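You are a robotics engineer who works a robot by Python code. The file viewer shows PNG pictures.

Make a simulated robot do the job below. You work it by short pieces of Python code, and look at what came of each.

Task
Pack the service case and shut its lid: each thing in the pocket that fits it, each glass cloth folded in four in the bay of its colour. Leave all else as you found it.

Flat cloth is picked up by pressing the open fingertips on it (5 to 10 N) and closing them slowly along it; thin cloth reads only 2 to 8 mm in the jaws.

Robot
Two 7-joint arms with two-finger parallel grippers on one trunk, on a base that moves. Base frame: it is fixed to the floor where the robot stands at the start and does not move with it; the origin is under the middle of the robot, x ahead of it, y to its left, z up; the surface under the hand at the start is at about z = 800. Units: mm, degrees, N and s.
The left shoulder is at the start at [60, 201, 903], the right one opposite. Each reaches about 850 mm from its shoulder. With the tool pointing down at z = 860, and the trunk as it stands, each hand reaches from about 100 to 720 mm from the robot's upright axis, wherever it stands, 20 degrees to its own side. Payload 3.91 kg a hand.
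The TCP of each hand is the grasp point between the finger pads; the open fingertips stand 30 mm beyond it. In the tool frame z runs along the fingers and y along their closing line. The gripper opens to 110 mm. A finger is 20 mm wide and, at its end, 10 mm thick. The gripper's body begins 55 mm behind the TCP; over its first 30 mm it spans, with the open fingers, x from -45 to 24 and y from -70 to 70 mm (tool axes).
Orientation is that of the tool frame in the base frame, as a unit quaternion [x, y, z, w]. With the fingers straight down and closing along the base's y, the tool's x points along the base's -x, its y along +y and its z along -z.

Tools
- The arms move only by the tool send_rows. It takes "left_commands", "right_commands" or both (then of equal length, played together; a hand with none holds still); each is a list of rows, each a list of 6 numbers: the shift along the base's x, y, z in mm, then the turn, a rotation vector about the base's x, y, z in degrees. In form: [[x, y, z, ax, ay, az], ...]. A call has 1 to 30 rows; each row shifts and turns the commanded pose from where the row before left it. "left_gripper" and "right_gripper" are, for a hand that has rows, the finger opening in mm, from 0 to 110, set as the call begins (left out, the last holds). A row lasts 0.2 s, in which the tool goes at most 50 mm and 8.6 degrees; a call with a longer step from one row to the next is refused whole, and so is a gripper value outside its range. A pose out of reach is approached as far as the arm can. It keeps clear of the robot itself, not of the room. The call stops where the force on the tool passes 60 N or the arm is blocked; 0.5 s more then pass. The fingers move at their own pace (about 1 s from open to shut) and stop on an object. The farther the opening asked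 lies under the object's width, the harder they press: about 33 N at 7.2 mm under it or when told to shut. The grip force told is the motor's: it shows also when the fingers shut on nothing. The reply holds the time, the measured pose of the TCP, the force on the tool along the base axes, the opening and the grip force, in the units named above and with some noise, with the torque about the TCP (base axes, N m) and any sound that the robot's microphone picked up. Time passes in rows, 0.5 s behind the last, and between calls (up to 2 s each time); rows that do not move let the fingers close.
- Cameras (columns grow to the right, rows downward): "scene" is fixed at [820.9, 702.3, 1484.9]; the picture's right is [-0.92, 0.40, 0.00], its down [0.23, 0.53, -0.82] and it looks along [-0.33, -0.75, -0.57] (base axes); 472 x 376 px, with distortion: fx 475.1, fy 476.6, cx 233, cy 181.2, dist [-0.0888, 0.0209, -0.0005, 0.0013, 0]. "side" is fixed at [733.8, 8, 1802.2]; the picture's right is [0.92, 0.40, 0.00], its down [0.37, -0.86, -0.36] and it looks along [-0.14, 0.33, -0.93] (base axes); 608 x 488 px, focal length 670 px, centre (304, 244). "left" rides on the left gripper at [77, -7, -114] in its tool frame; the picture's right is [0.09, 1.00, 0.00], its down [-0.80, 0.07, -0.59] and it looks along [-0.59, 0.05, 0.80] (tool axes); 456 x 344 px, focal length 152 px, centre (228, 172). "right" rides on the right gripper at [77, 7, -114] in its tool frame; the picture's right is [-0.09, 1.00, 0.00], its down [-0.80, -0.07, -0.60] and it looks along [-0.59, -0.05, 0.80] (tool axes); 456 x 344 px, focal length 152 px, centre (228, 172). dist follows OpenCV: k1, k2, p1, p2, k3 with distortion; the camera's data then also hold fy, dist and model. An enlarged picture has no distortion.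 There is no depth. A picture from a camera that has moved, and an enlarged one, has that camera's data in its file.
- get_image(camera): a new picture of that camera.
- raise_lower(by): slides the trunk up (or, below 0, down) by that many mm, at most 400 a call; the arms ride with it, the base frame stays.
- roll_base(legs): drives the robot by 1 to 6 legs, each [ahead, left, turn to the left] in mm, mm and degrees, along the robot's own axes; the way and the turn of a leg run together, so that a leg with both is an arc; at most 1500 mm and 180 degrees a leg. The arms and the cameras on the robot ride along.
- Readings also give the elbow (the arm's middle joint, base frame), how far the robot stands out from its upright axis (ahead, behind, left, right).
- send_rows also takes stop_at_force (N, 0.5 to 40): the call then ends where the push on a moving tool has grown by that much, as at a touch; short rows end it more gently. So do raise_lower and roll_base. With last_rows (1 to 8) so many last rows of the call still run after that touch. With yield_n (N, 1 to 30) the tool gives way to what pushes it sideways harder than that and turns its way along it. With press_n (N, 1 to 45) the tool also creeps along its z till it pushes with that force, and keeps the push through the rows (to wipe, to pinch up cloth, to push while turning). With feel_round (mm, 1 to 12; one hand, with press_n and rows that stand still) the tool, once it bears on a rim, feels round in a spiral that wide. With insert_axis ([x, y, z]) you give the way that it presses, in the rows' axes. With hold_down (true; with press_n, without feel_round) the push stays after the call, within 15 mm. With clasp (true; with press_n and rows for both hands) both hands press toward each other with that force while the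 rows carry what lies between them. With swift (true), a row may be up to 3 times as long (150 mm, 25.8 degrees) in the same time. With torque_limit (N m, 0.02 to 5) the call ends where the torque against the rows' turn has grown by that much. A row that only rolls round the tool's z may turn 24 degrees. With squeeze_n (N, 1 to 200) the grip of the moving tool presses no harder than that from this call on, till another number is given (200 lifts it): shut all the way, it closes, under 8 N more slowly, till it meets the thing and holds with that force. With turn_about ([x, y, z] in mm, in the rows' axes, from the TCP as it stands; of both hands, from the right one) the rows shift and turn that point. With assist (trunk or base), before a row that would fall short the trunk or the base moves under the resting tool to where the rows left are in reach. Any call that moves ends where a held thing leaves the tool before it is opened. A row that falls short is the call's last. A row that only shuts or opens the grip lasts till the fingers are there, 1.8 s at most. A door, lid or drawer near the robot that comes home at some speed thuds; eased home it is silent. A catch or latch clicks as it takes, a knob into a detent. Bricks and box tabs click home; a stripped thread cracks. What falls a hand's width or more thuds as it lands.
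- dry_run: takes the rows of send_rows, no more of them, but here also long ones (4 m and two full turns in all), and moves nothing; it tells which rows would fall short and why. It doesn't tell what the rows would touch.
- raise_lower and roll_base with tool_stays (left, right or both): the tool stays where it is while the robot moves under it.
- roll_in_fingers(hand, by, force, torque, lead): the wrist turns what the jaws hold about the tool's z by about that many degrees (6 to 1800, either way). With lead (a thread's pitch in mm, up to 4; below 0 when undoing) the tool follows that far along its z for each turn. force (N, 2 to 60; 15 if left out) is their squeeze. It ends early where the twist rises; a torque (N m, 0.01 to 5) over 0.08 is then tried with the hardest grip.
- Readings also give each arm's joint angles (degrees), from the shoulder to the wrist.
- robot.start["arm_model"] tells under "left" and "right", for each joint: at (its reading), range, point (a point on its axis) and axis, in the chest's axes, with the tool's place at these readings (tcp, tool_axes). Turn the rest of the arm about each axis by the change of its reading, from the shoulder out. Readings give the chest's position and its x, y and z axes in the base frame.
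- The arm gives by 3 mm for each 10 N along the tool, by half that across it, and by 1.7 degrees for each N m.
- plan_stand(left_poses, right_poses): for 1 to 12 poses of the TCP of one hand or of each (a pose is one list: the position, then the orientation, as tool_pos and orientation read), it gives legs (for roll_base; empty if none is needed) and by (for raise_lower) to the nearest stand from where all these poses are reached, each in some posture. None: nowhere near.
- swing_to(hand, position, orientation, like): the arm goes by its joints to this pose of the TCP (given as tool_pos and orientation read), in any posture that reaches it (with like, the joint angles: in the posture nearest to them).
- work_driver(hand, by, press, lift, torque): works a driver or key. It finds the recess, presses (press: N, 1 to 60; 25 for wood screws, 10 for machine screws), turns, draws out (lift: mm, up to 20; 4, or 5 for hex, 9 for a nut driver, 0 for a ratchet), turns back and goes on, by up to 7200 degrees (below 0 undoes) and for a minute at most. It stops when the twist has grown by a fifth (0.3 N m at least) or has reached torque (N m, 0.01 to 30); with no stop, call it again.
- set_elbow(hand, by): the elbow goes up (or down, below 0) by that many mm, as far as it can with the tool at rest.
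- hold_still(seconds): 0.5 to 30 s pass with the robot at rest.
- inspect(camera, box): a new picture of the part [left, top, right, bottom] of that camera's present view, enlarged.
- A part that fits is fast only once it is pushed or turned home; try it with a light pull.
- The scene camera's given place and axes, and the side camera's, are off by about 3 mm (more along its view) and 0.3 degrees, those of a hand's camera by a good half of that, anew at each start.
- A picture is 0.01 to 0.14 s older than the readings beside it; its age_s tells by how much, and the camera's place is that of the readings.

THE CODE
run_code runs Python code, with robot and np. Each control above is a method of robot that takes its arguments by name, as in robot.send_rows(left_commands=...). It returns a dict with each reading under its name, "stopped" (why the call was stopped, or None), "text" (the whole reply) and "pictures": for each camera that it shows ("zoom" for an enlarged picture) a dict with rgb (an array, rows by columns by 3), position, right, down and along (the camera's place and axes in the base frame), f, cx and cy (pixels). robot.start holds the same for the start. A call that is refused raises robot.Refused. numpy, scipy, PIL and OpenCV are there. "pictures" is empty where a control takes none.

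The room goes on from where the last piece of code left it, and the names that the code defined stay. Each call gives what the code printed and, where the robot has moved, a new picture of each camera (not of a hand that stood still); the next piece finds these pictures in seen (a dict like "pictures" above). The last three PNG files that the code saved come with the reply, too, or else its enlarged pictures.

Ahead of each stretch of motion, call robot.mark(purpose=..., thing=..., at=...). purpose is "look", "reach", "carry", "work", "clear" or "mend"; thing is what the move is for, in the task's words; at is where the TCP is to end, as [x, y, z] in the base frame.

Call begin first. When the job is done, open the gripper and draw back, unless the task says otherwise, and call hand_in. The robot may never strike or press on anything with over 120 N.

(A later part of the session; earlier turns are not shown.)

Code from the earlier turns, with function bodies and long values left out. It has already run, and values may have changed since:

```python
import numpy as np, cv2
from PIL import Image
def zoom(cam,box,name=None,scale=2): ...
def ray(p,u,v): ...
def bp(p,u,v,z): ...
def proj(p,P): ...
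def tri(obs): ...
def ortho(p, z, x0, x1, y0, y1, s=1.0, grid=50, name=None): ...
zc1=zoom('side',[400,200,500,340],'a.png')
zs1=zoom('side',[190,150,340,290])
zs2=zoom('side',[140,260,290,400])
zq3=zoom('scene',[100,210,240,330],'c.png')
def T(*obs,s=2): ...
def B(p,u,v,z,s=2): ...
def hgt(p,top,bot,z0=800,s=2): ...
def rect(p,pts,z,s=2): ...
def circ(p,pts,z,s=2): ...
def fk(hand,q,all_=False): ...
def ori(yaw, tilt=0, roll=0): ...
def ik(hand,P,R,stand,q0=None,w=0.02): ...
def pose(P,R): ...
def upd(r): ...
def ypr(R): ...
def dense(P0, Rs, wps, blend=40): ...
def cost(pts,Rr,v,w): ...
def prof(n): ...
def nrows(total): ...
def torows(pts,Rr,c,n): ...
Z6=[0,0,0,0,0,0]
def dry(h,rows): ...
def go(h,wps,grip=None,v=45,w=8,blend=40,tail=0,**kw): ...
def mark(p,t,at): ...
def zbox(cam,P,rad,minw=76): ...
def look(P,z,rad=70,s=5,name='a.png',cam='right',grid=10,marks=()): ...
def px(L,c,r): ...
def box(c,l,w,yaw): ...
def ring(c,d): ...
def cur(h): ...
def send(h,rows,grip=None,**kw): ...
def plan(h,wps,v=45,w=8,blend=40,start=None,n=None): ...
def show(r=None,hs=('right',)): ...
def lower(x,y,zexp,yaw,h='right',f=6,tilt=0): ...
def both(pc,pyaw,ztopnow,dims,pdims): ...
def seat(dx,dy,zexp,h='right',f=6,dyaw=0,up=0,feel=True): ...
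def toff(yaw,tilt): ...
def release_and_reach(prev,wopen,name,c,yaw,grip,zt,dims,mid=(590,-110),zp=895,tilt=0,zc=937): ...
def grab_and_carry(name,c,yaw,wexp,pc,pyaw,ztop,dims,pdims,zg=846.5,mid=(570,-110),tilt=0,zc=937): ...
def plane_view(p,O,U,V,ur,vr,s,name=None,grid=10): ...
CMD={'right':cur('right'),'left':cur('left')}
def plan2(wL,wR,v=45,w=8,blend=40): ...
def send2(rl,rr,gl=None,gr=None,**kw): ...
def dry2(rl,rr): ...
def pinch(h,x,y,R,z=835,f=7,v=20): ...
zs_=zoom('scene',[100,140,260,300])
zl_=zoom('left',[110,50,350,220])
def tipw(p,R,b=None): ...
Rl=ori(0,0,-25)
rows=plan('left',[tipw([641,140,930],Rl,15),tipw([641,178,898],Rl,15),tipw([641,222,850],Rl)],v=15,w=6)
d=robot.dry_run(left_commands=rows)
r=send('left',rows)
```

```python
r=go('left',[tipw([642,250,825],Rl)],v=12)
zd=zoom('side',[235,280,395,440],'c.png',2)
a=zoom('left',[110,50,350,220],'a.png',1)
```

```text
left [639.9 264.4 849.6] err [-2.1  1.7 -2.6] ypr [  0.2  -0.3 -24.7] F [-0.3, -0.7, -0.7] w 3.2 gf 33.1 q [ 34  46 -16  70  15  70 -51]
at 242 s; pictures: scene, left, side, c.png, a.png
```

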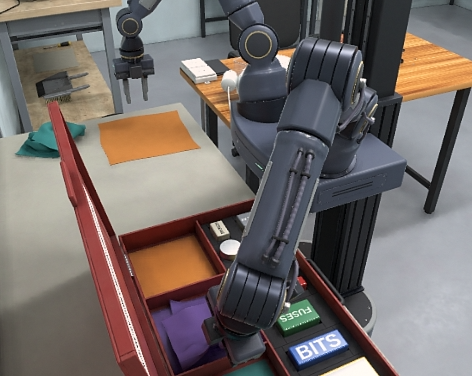

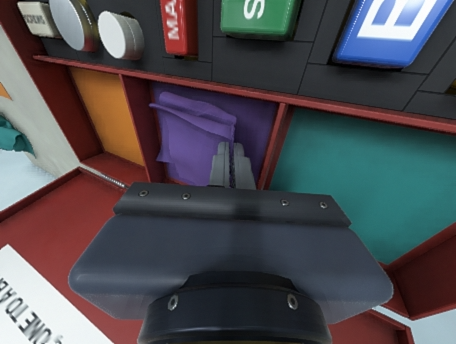

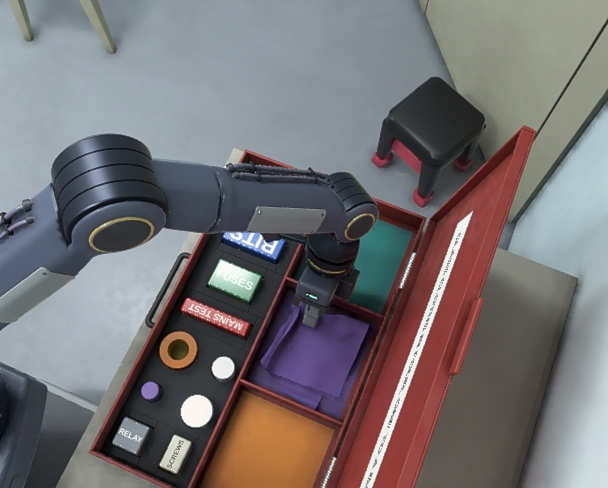

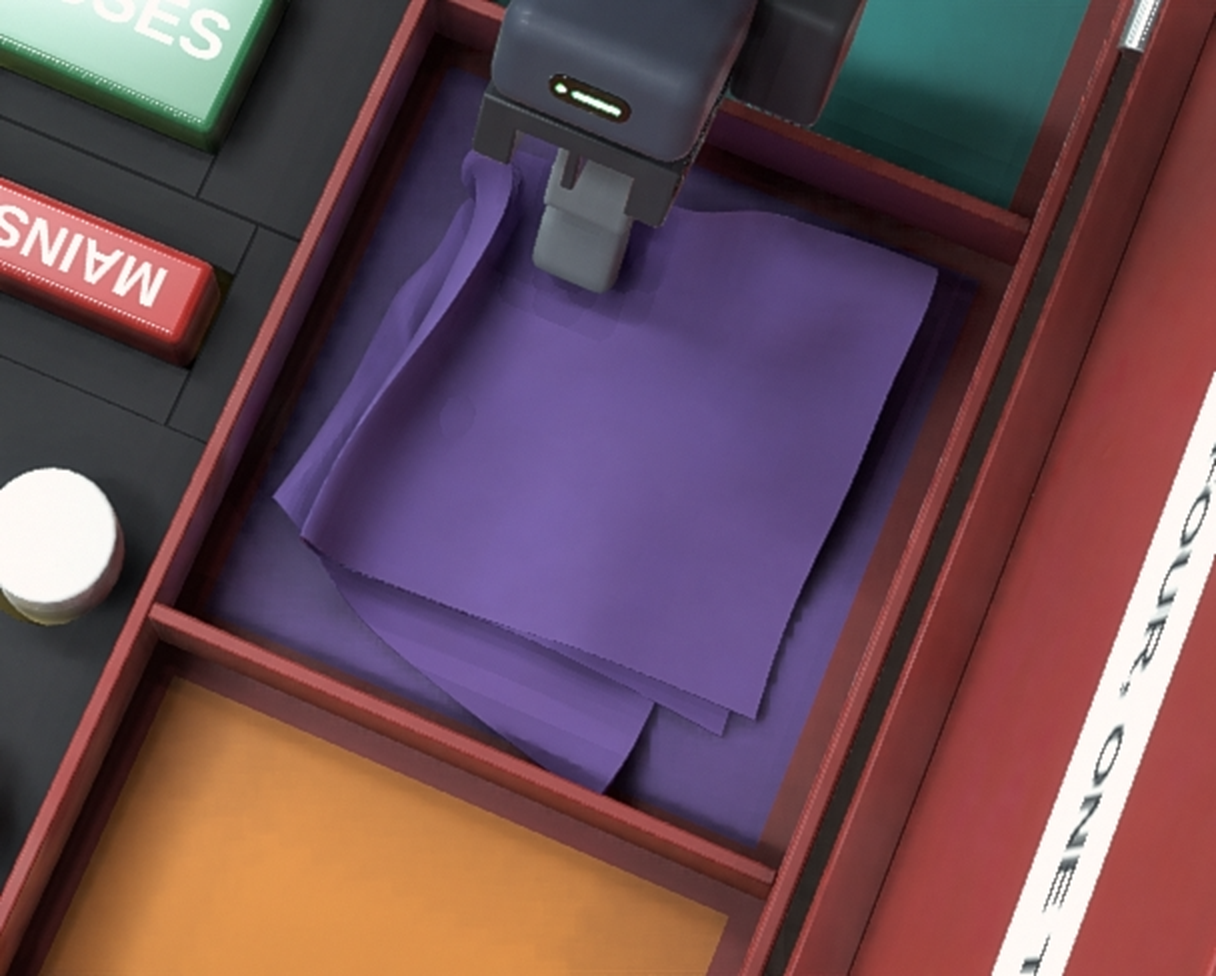

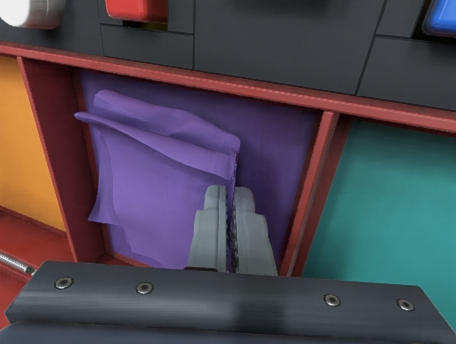

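```python
zd=zoom('side',[245,300,375,425]); im=ortho(zd,812,570,750,115,305,4,20)
im=np.clip((im.astype(float)/255)**0.8*300,0,255).astype(np.uint8); Image.fromarray(im).save('a.png')
zs_=zoom('scene',[140,280,220,370],'b.png',2)
zl_=zoom('left',[140,85,250,190],'c.png',2)
```

```text
at 242 s; pictures: a.png, b.png, c.png
```

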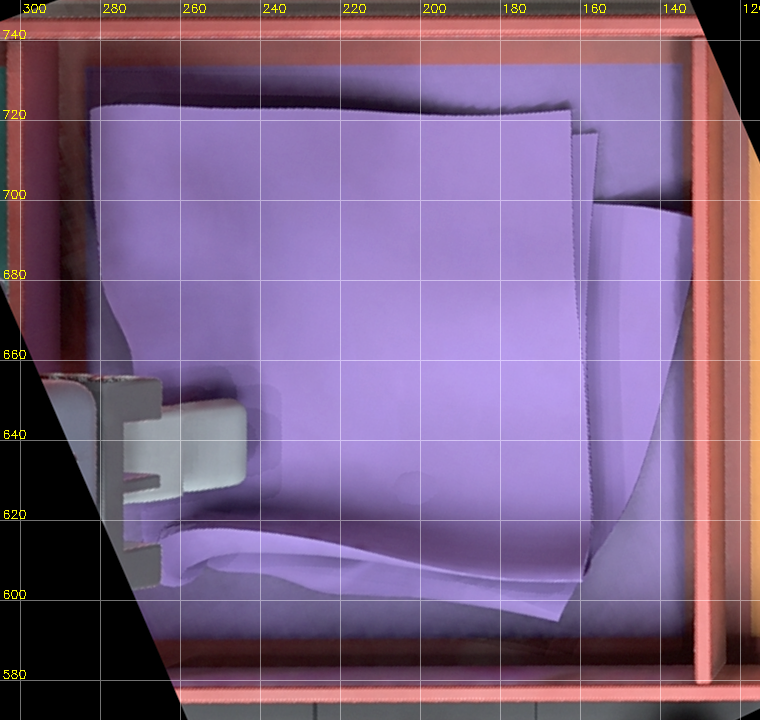

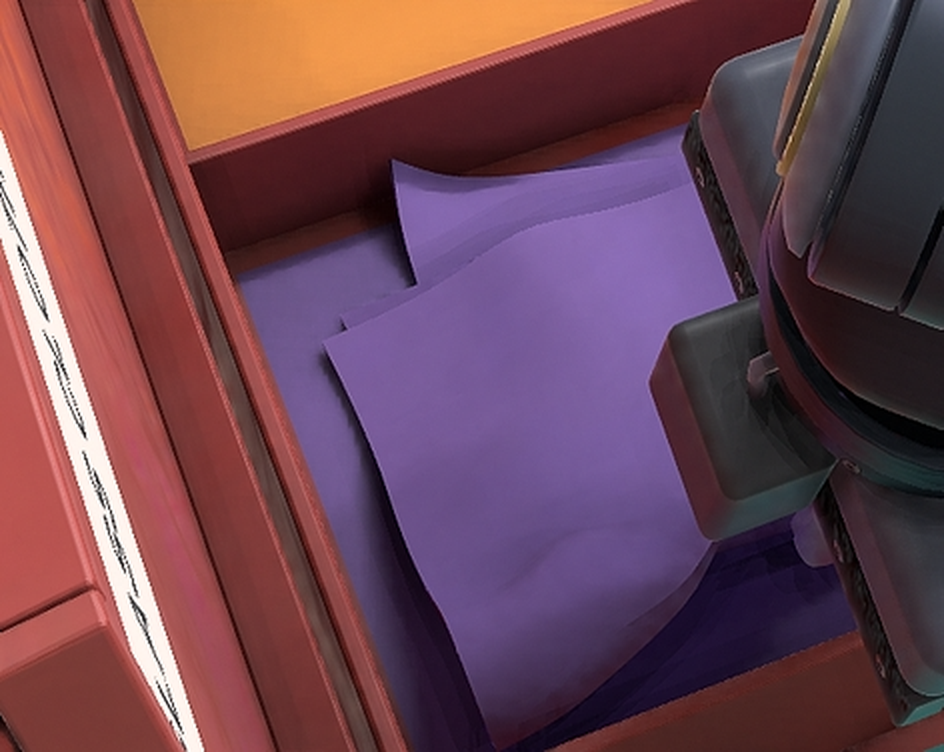

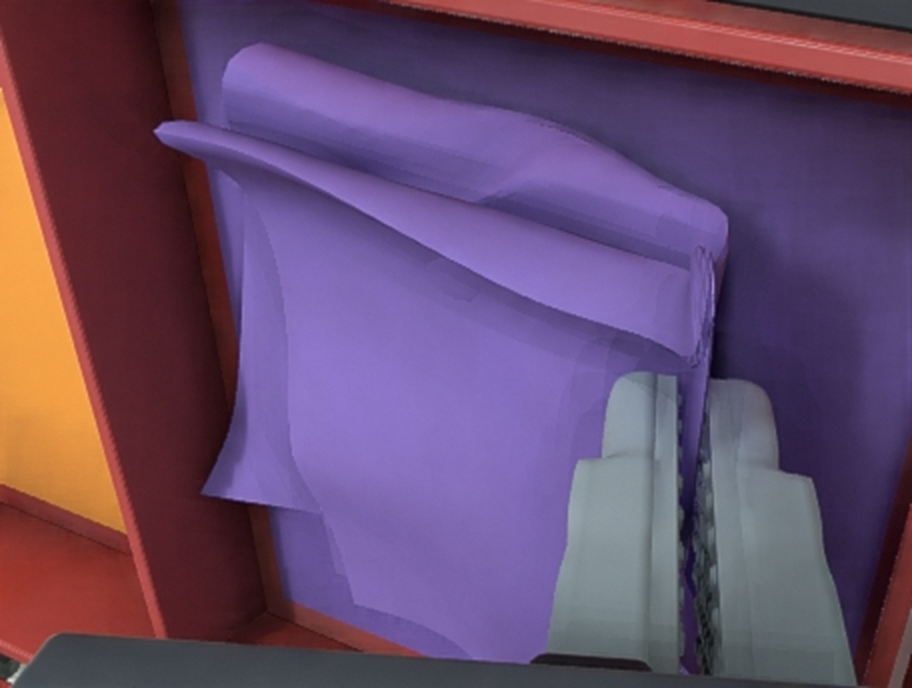

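```python
mark('clear','purple glass cloth',[645,230,915])
r=send('left',[Z6],26); show(r,('left',))
r=go('left',[tipw([642,268,868],Rl,20),([660,125,905],ori(0,8))],v=25)
zd=zoom('side',[235,280,395,440],'b.png',1)
L=look([660,205],812,rad=100,s=4,cam='left',grid=20)
zs_=zoom('scene',[140,270,270,376],'c.png',2)
```

```text
left [640.4 265.6 849. ] err [-1.6  2.9 -3.1] ypr [  0.3  -0.4 -24.7] F [0.5, -0.3, -0.2] w 26.2 gf 0.0 q [ 34  46 -16  70  15  70 -51]
left [658.4 124.1 904.5] err [-1.6 -0.9 -0.5] ypr [0.3 7.6 0.1] F [0.0, 0.3, -0.2] w 26.2 gf 0.1 q [ -5  30 -29 103  -4  36 -17]
at 245 s; pictures: scene, left, side, b.png, a.png, c.png
```

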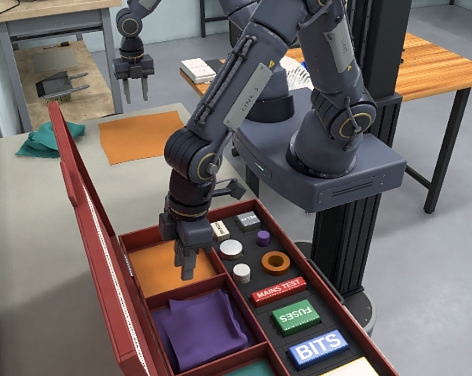

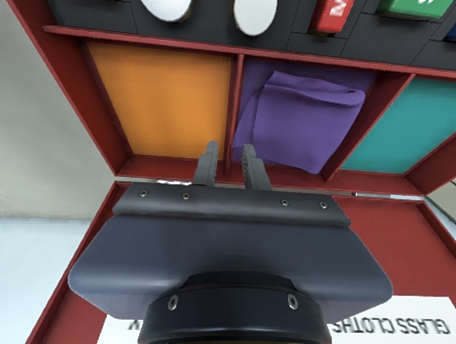

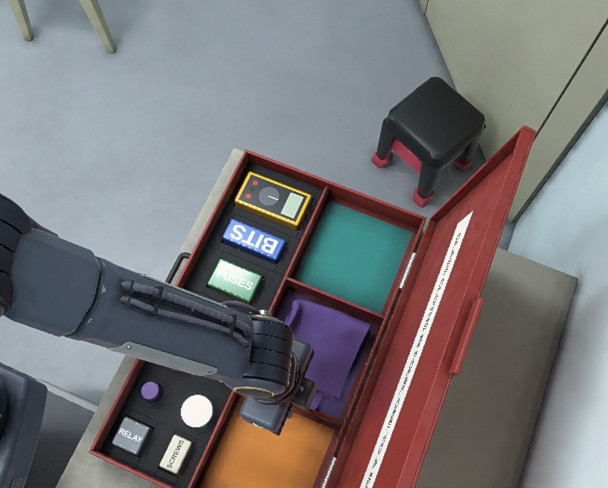

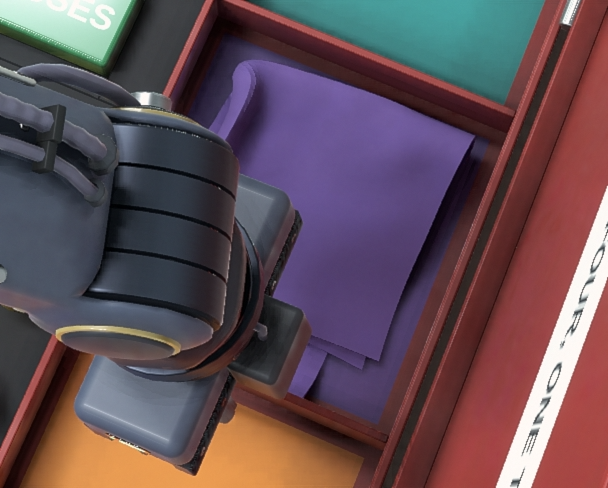

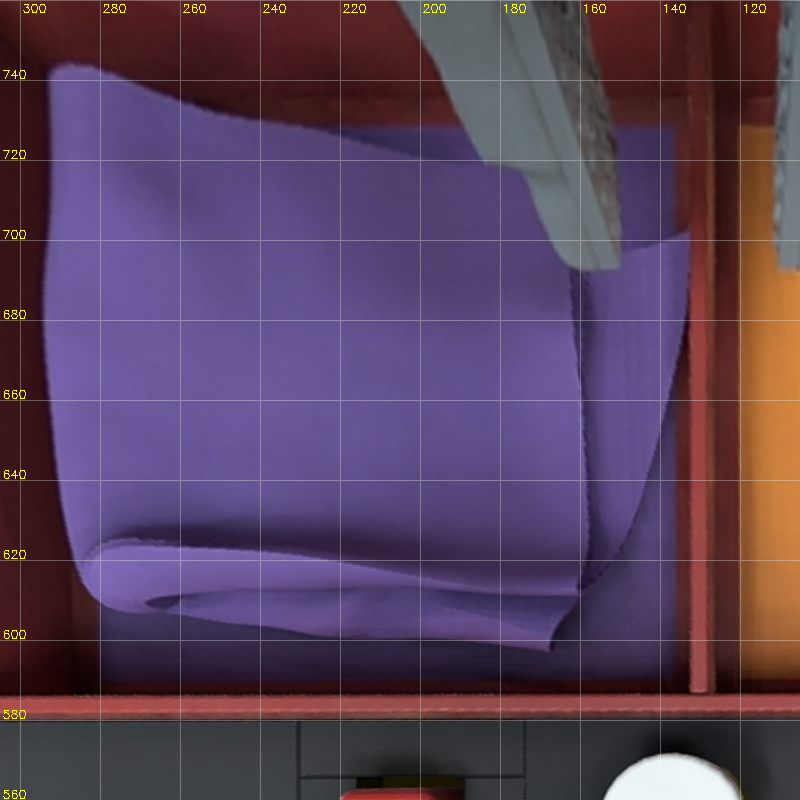

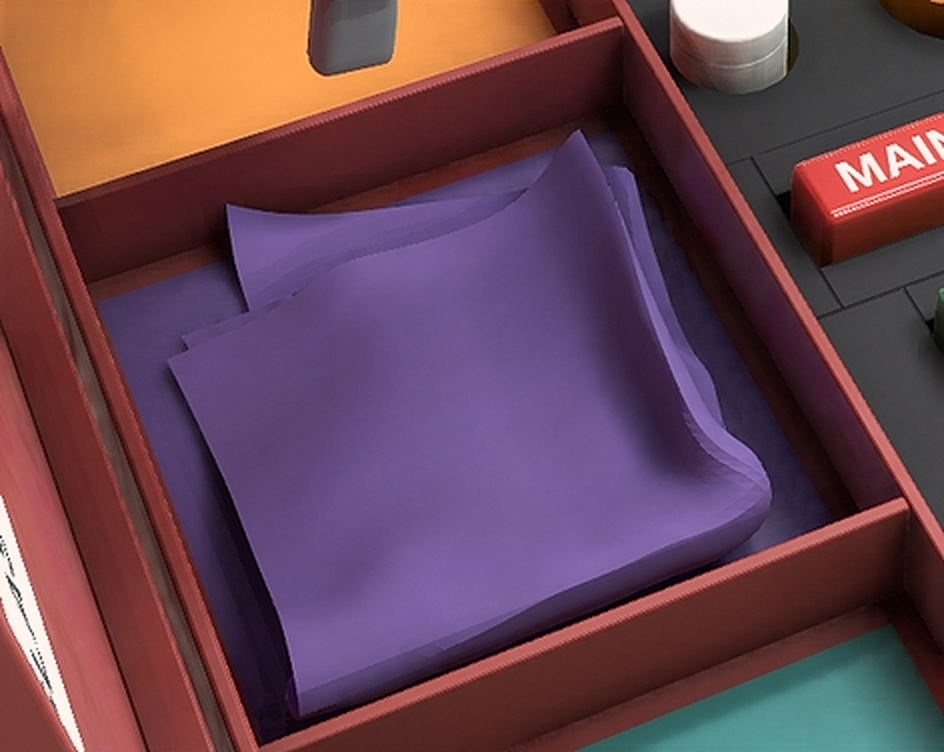

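```python
Rt=ori(0,8)
mark('mend','purple glass cloth',tipw([681,110.5,808],Rt)[0])
r=go('left',[tipw([681,110.5,862],Rt,10),tipw([681,110.5,816],Rt)],grip=44,v=18)
r=send('left',[[0,0,-2.5,0,0,0]]*5,stop_at_force=2.5); show(r,('left',))
a=zoom('left',[190,90,320,190],'a.png',1)
r=send('left',[[3,2,0,0,0,0]]*4,press_n=2.5); show(r,('left',))
a=zoom('left',[190,90,320,190],'b.png',1)
zs_=zoom('scene',[140,270,270,376],'c.png',2)
```

```text
left [673.4 110.6 843.8] err [-3.4  0.1 -1.9] ypr [0.3 7.8 0. ] F [0.2, -0.1, 0.2] w 44.1 gf 0.0 q [ -1  39 -26 101  -1  28 -17]
left [676.2 111.3 841.4] err [0. 0. 0.] ypr [0.3 7.8 0.1] F [-0.1, 0.3, 1.5] w 44.1 gf 0.2 q [ -1  40 -26 101  -1  28 -17]
["stopped in row 3 (left hand): the force on the tool changed by as much as was asked; the commanded pose now lies on the row's line, as far along as the tool got"]
left [686.  118.5 839.2] err [0. 0. 0.] ypr [0.3 7.8 0.1] F [-0.8, 0.5, 2.6] w 44.1 gf 0.0 q [  0  41 -25  98  -1  30 -18]
at 249 s; pictures: scene, left, side, a.png, b.png, c.png
```

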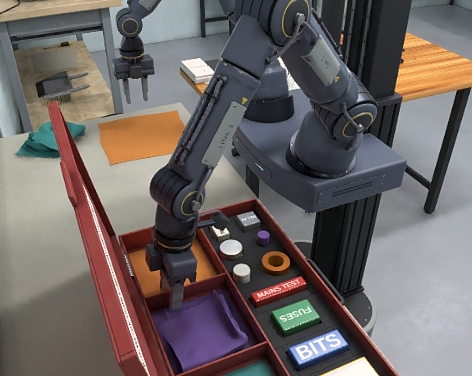

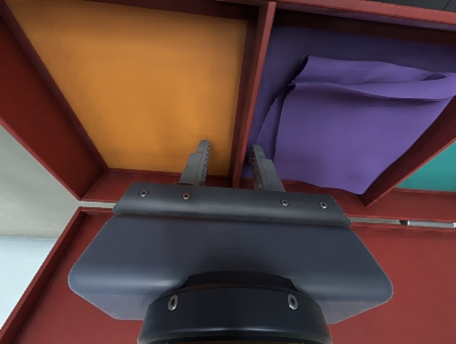

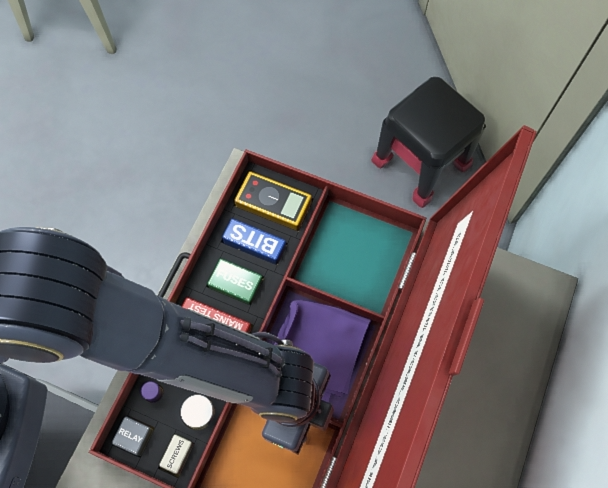

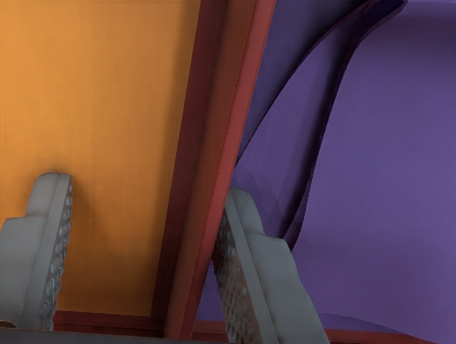

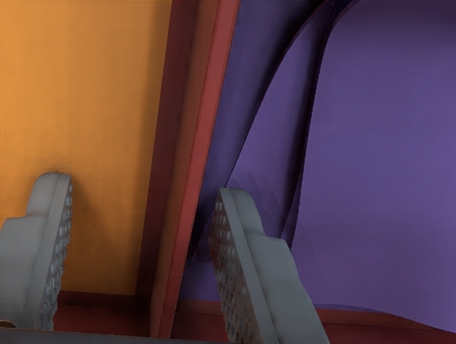

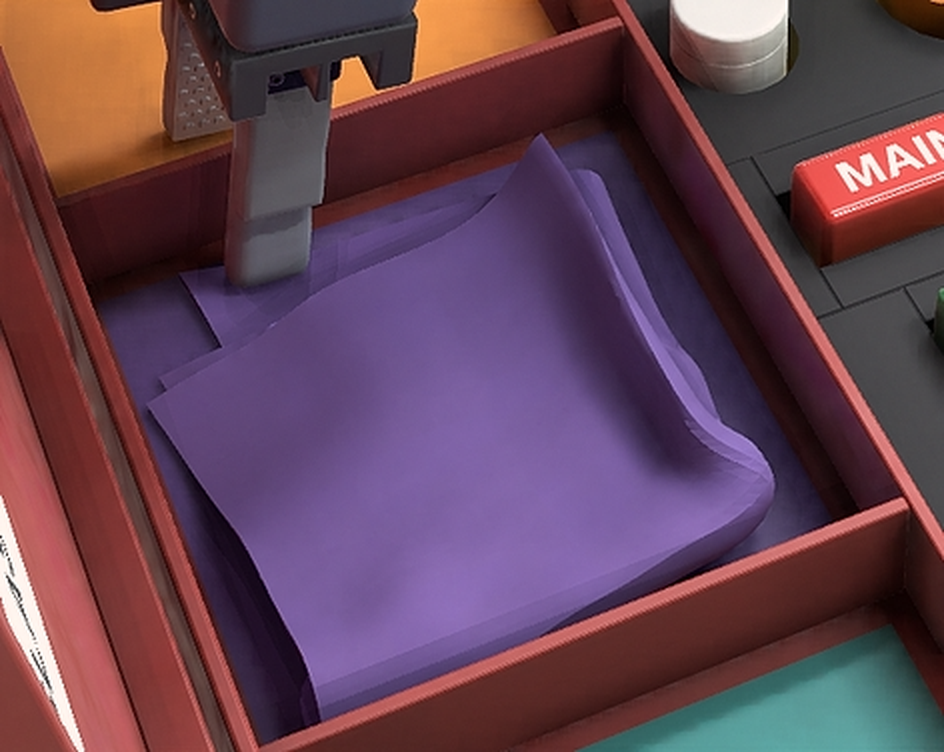

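```python
r=send('left',[[3.5,2.5,0,0,0,0]]*4,press_n=2.5); show(r,('left',))
a=zoom('left',[190,70,400,200],'b.png',2)
zs_=zoom('scene',[140,270,270,376],'c.png',2)
zd=zoom('side',[265,290,395,420],'a.png',1)
```

```text
left [701.1 128.6 840.5] err [0. 0. 0.] ypr [ 0.3  7.7 -0. ] F [-0.5, -0.2, 0.8] w 44.1 gf 0.0 q [  2  42 -24  94   0  32 -19]
at 250 s; pictures: scene, left, side, b.png, c.png, a.png
```

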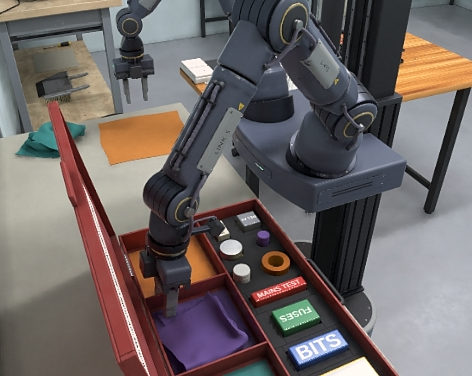

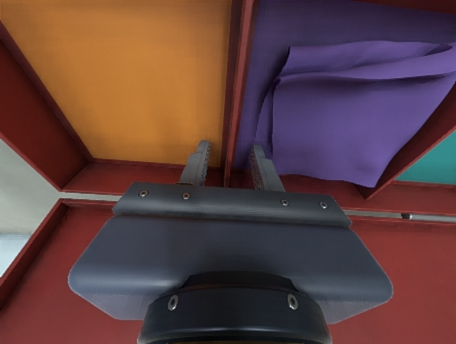

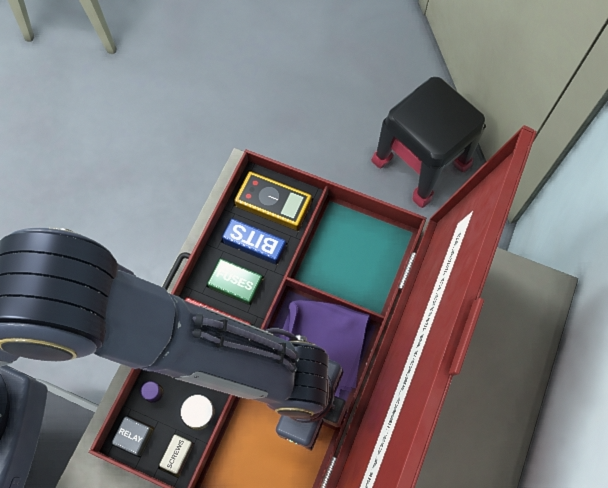

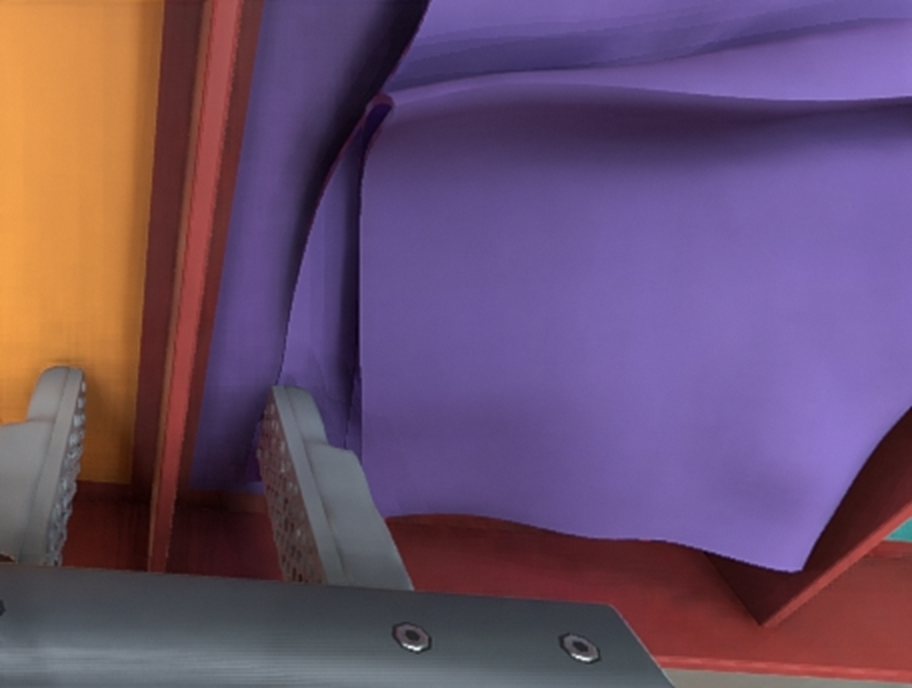

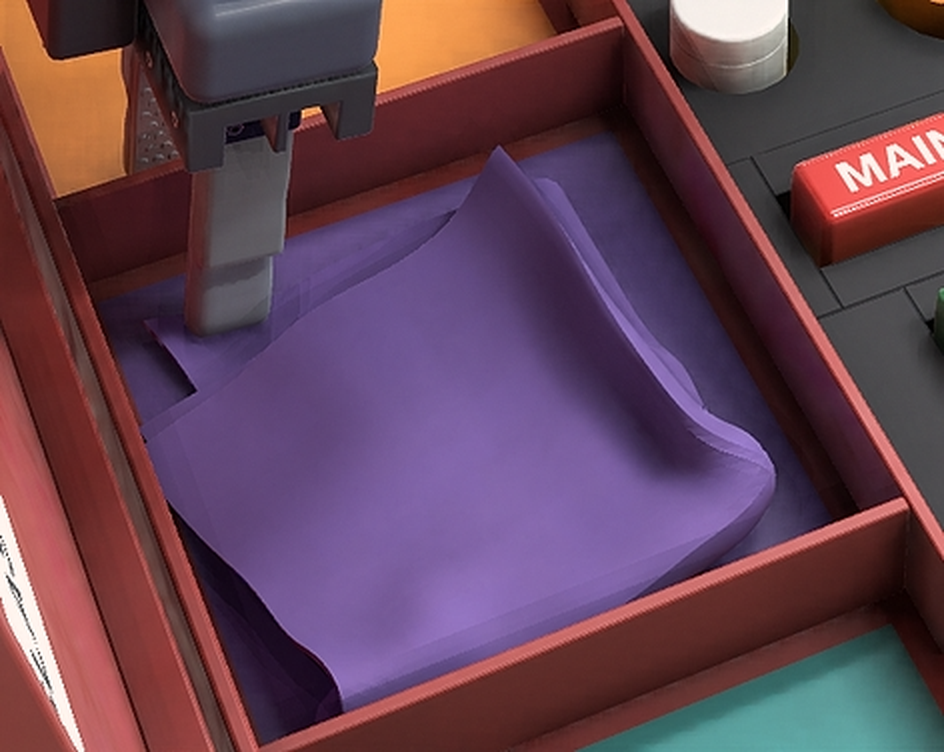

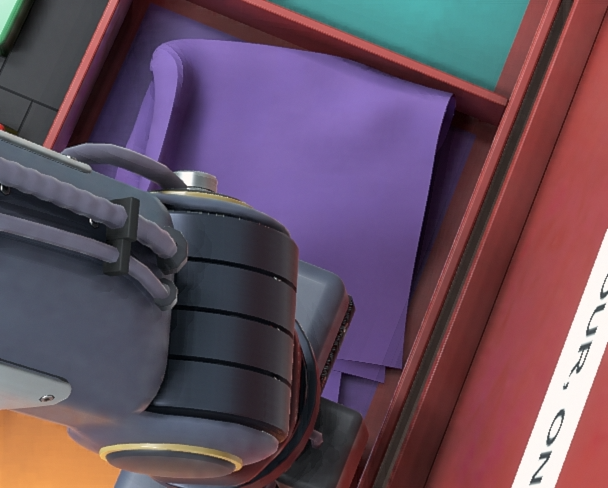

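```python
r=send('left',[Z6]+[[1.3,2.3,0,0,0,0]]*4,54,press_n=3); show(r,('left',))
a=zoom('left',[190,70,400,200],'b.png',2)
zs_=zoom('scene',[140,270,270,376],'c.png',2)
zd=zoom('side',[265,290,395,420],'a.png',1)
```

```text
left [705.4 137.2 839.8] err [0. 0. 0.] ypr [0.4 7.6 0.2] F [-0.4, -1.1, 2.7] w 53.8 gf 0.2 q [  3  43 -24  92   0  33 -20]
at 252 s; pictures: scene, left, side, b.png, c.png, a.png
```

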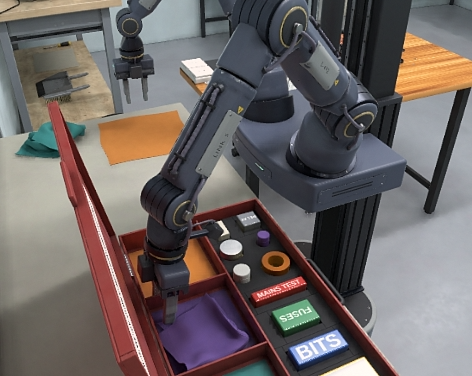

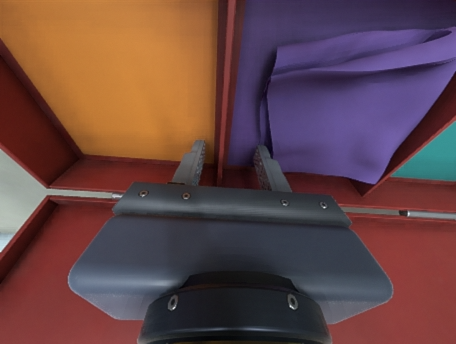

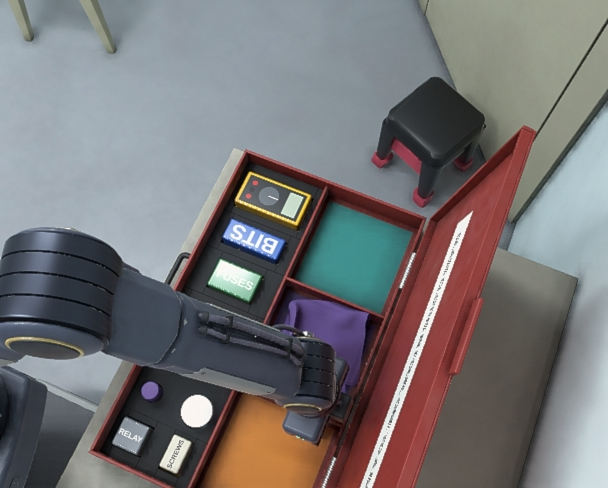

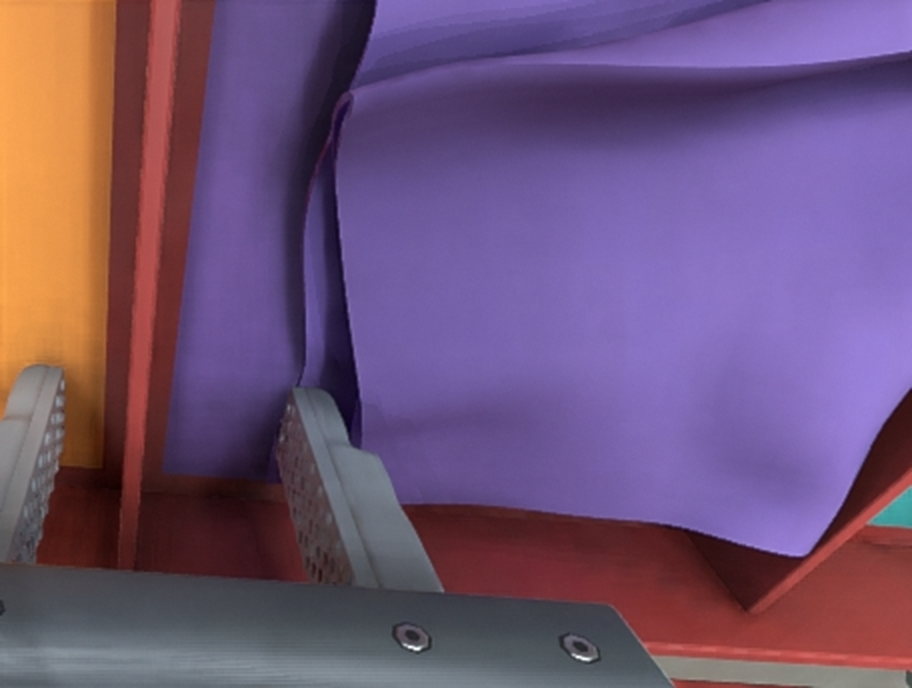

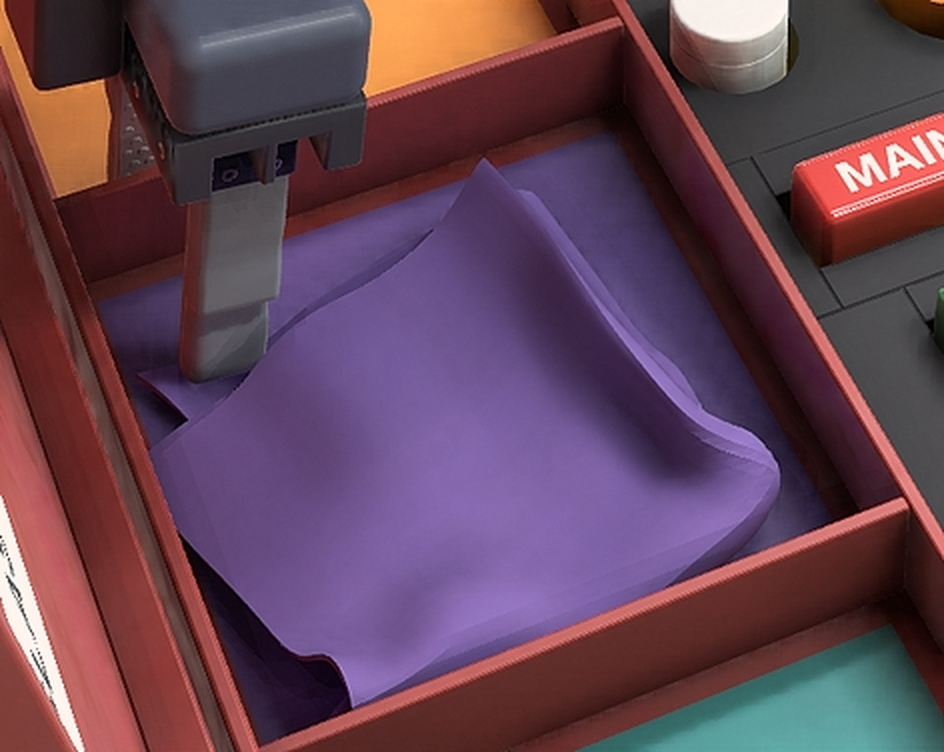

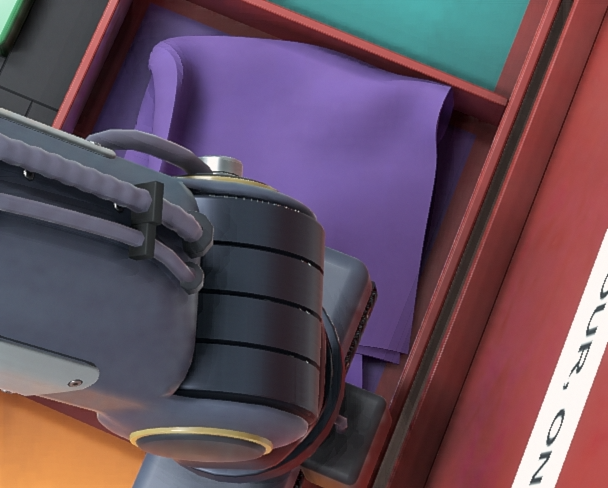

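```python
r=send('left',[[-2.3,-2.8,0,0,0,0]]*4,press_n=3); show(r,('left',))
P,R=CMD['left']
mark('clear','purple glass cloth',[640,60,930])
r=go('left',[([P[0]-2,P[1]-2,885],R,20),([650,70,925],ori(-10))],v=25)
zd=zoom('side',[235,280,395,440]); im=ortho(zd,812,570,750,115,305,4,20)
im=np.clip((im.astype(float)/255)**0.8*300,0,255).astype(np.uint8); Image.fromarray(im).save('a.png')
zs_=zoom('scene',[140,270,270,376],'c.png',2)
```

```text
left [696.8 127.  839.7] err [0. 0. 0.] ypr [0.3 7.9 0.3] F [0.2, 1.2, 5.3] w 54.3 gf 0.5 q [  1  42 -25  95  -1  31 -19]
left [650.8  70.4 923.6] err [ 0.8  0.4 -1.4] ypr [-10.1  -0.2  -0.2] F [-0.8, 0.3, 0.0] w 54.0 gf 0.2 q [-12  30 -27 101  -9  48 -16]
at 255 s; pictures: scene, left, side, a.png, c.png
```

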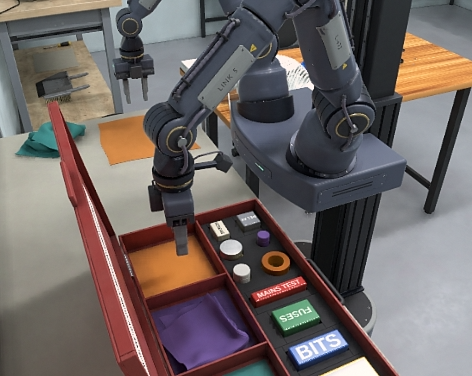

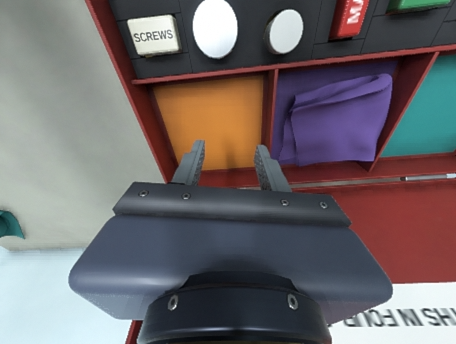

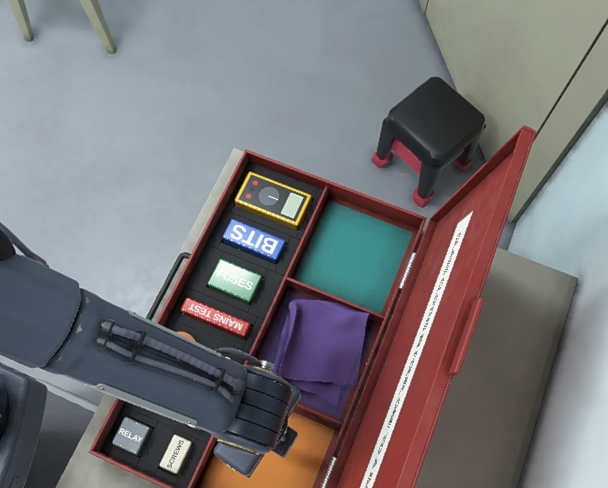

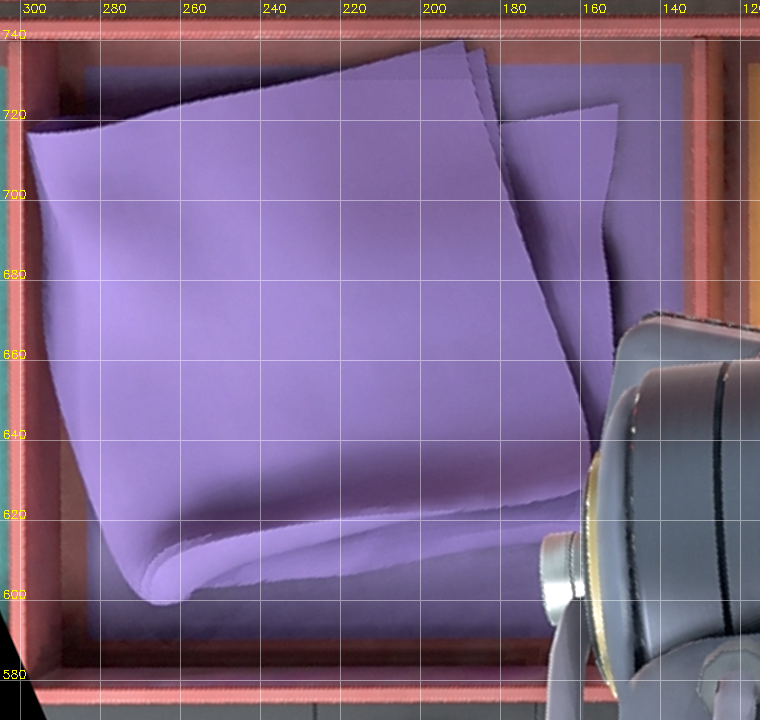

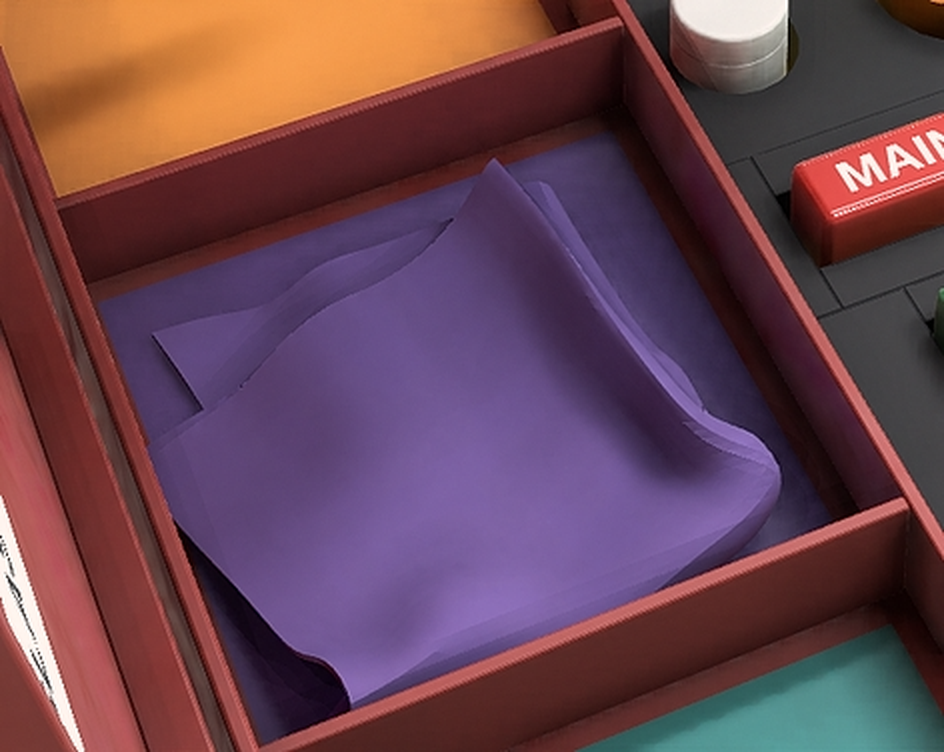

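```python
zl_=zoom('left',[270,60,400,175],'a.png',2)
zs2_=zoom('scene',[190,280,270,350],'b.png',2)
```

```text
at 255 s; pictures: a.png, b.png
```

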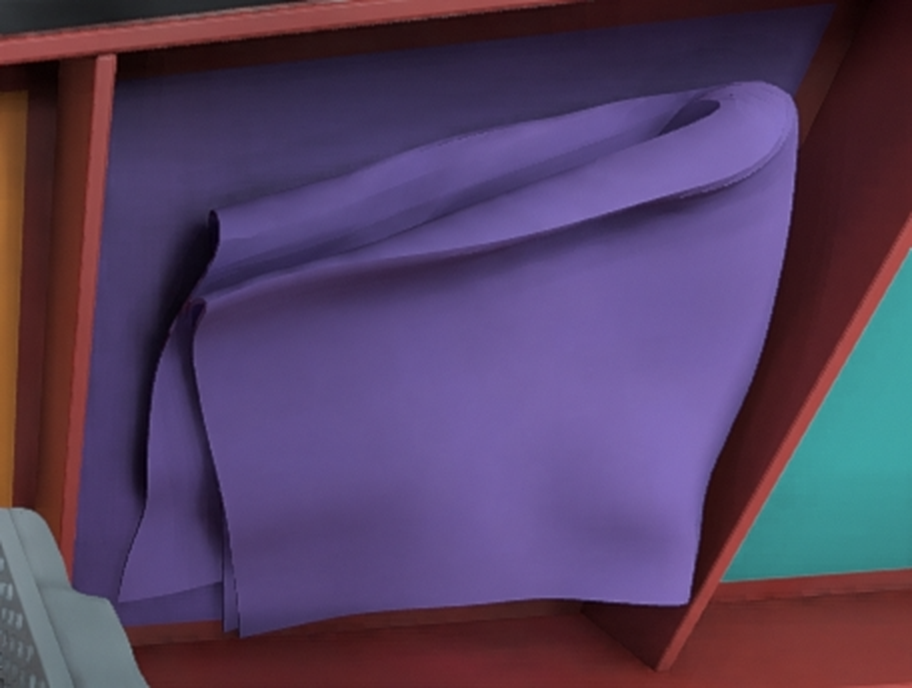

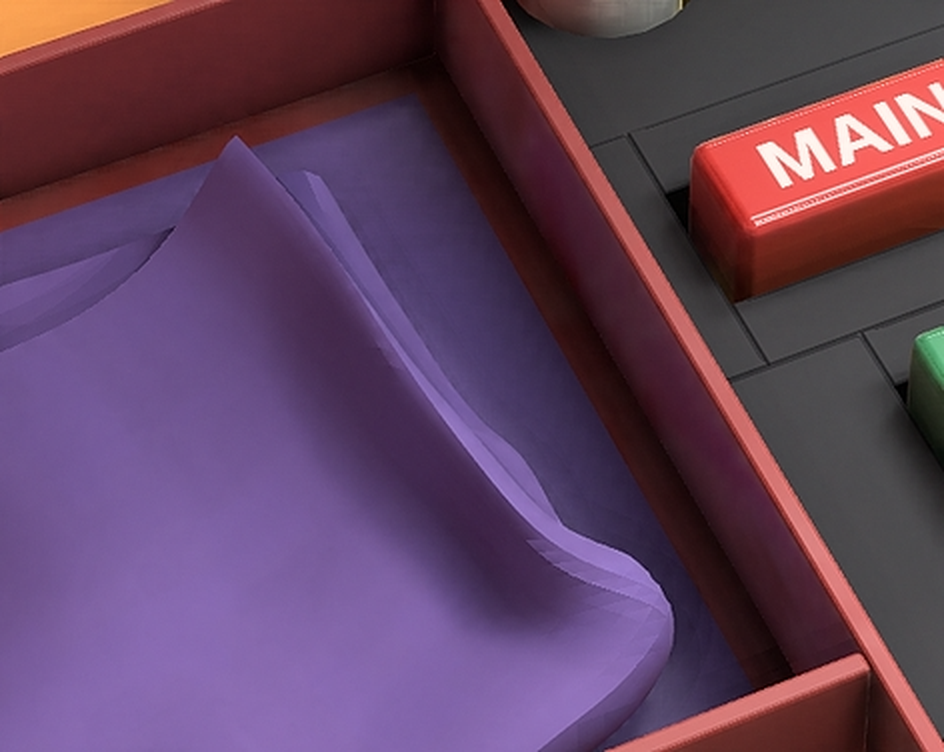

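```python
def enh(p,name,s=2,g=0.7):
    im=p['rgb'].astype(float); im=im/np.percentile(im,99.5); im=(np.clip(im,0,1)**g*255).astype(np.uint8)
    Image.fromarray(im).resize((im.shape[1]*s,im.shape[0]*s),Image.LANCZOS).save(name)
za_=zoom('left',[255,88,331,145]); enh(za_,'a.png',3)
zb_=zoom('left',[255,120,331,177]); enh(zb_,'b.png',3)
zc_=zoom('scene',[145,290,224,353]); enh(zc_,'c.png',2)
print(T((zl_,203,300),(zs2_,237,136)),T((zl_,213,211),(zs2_,312,172)))
```

```text
(array([630.5, 154.4, 836.3]), [array([ 1.3, -2.5]), array([-3.1, -0.1])]) (array([617. , 157.6, 824.4]), [array([-0.4,  0.7]), array([0.8, 0.2])])
at 255 s; pictures: a.png, b.png, c.png
```

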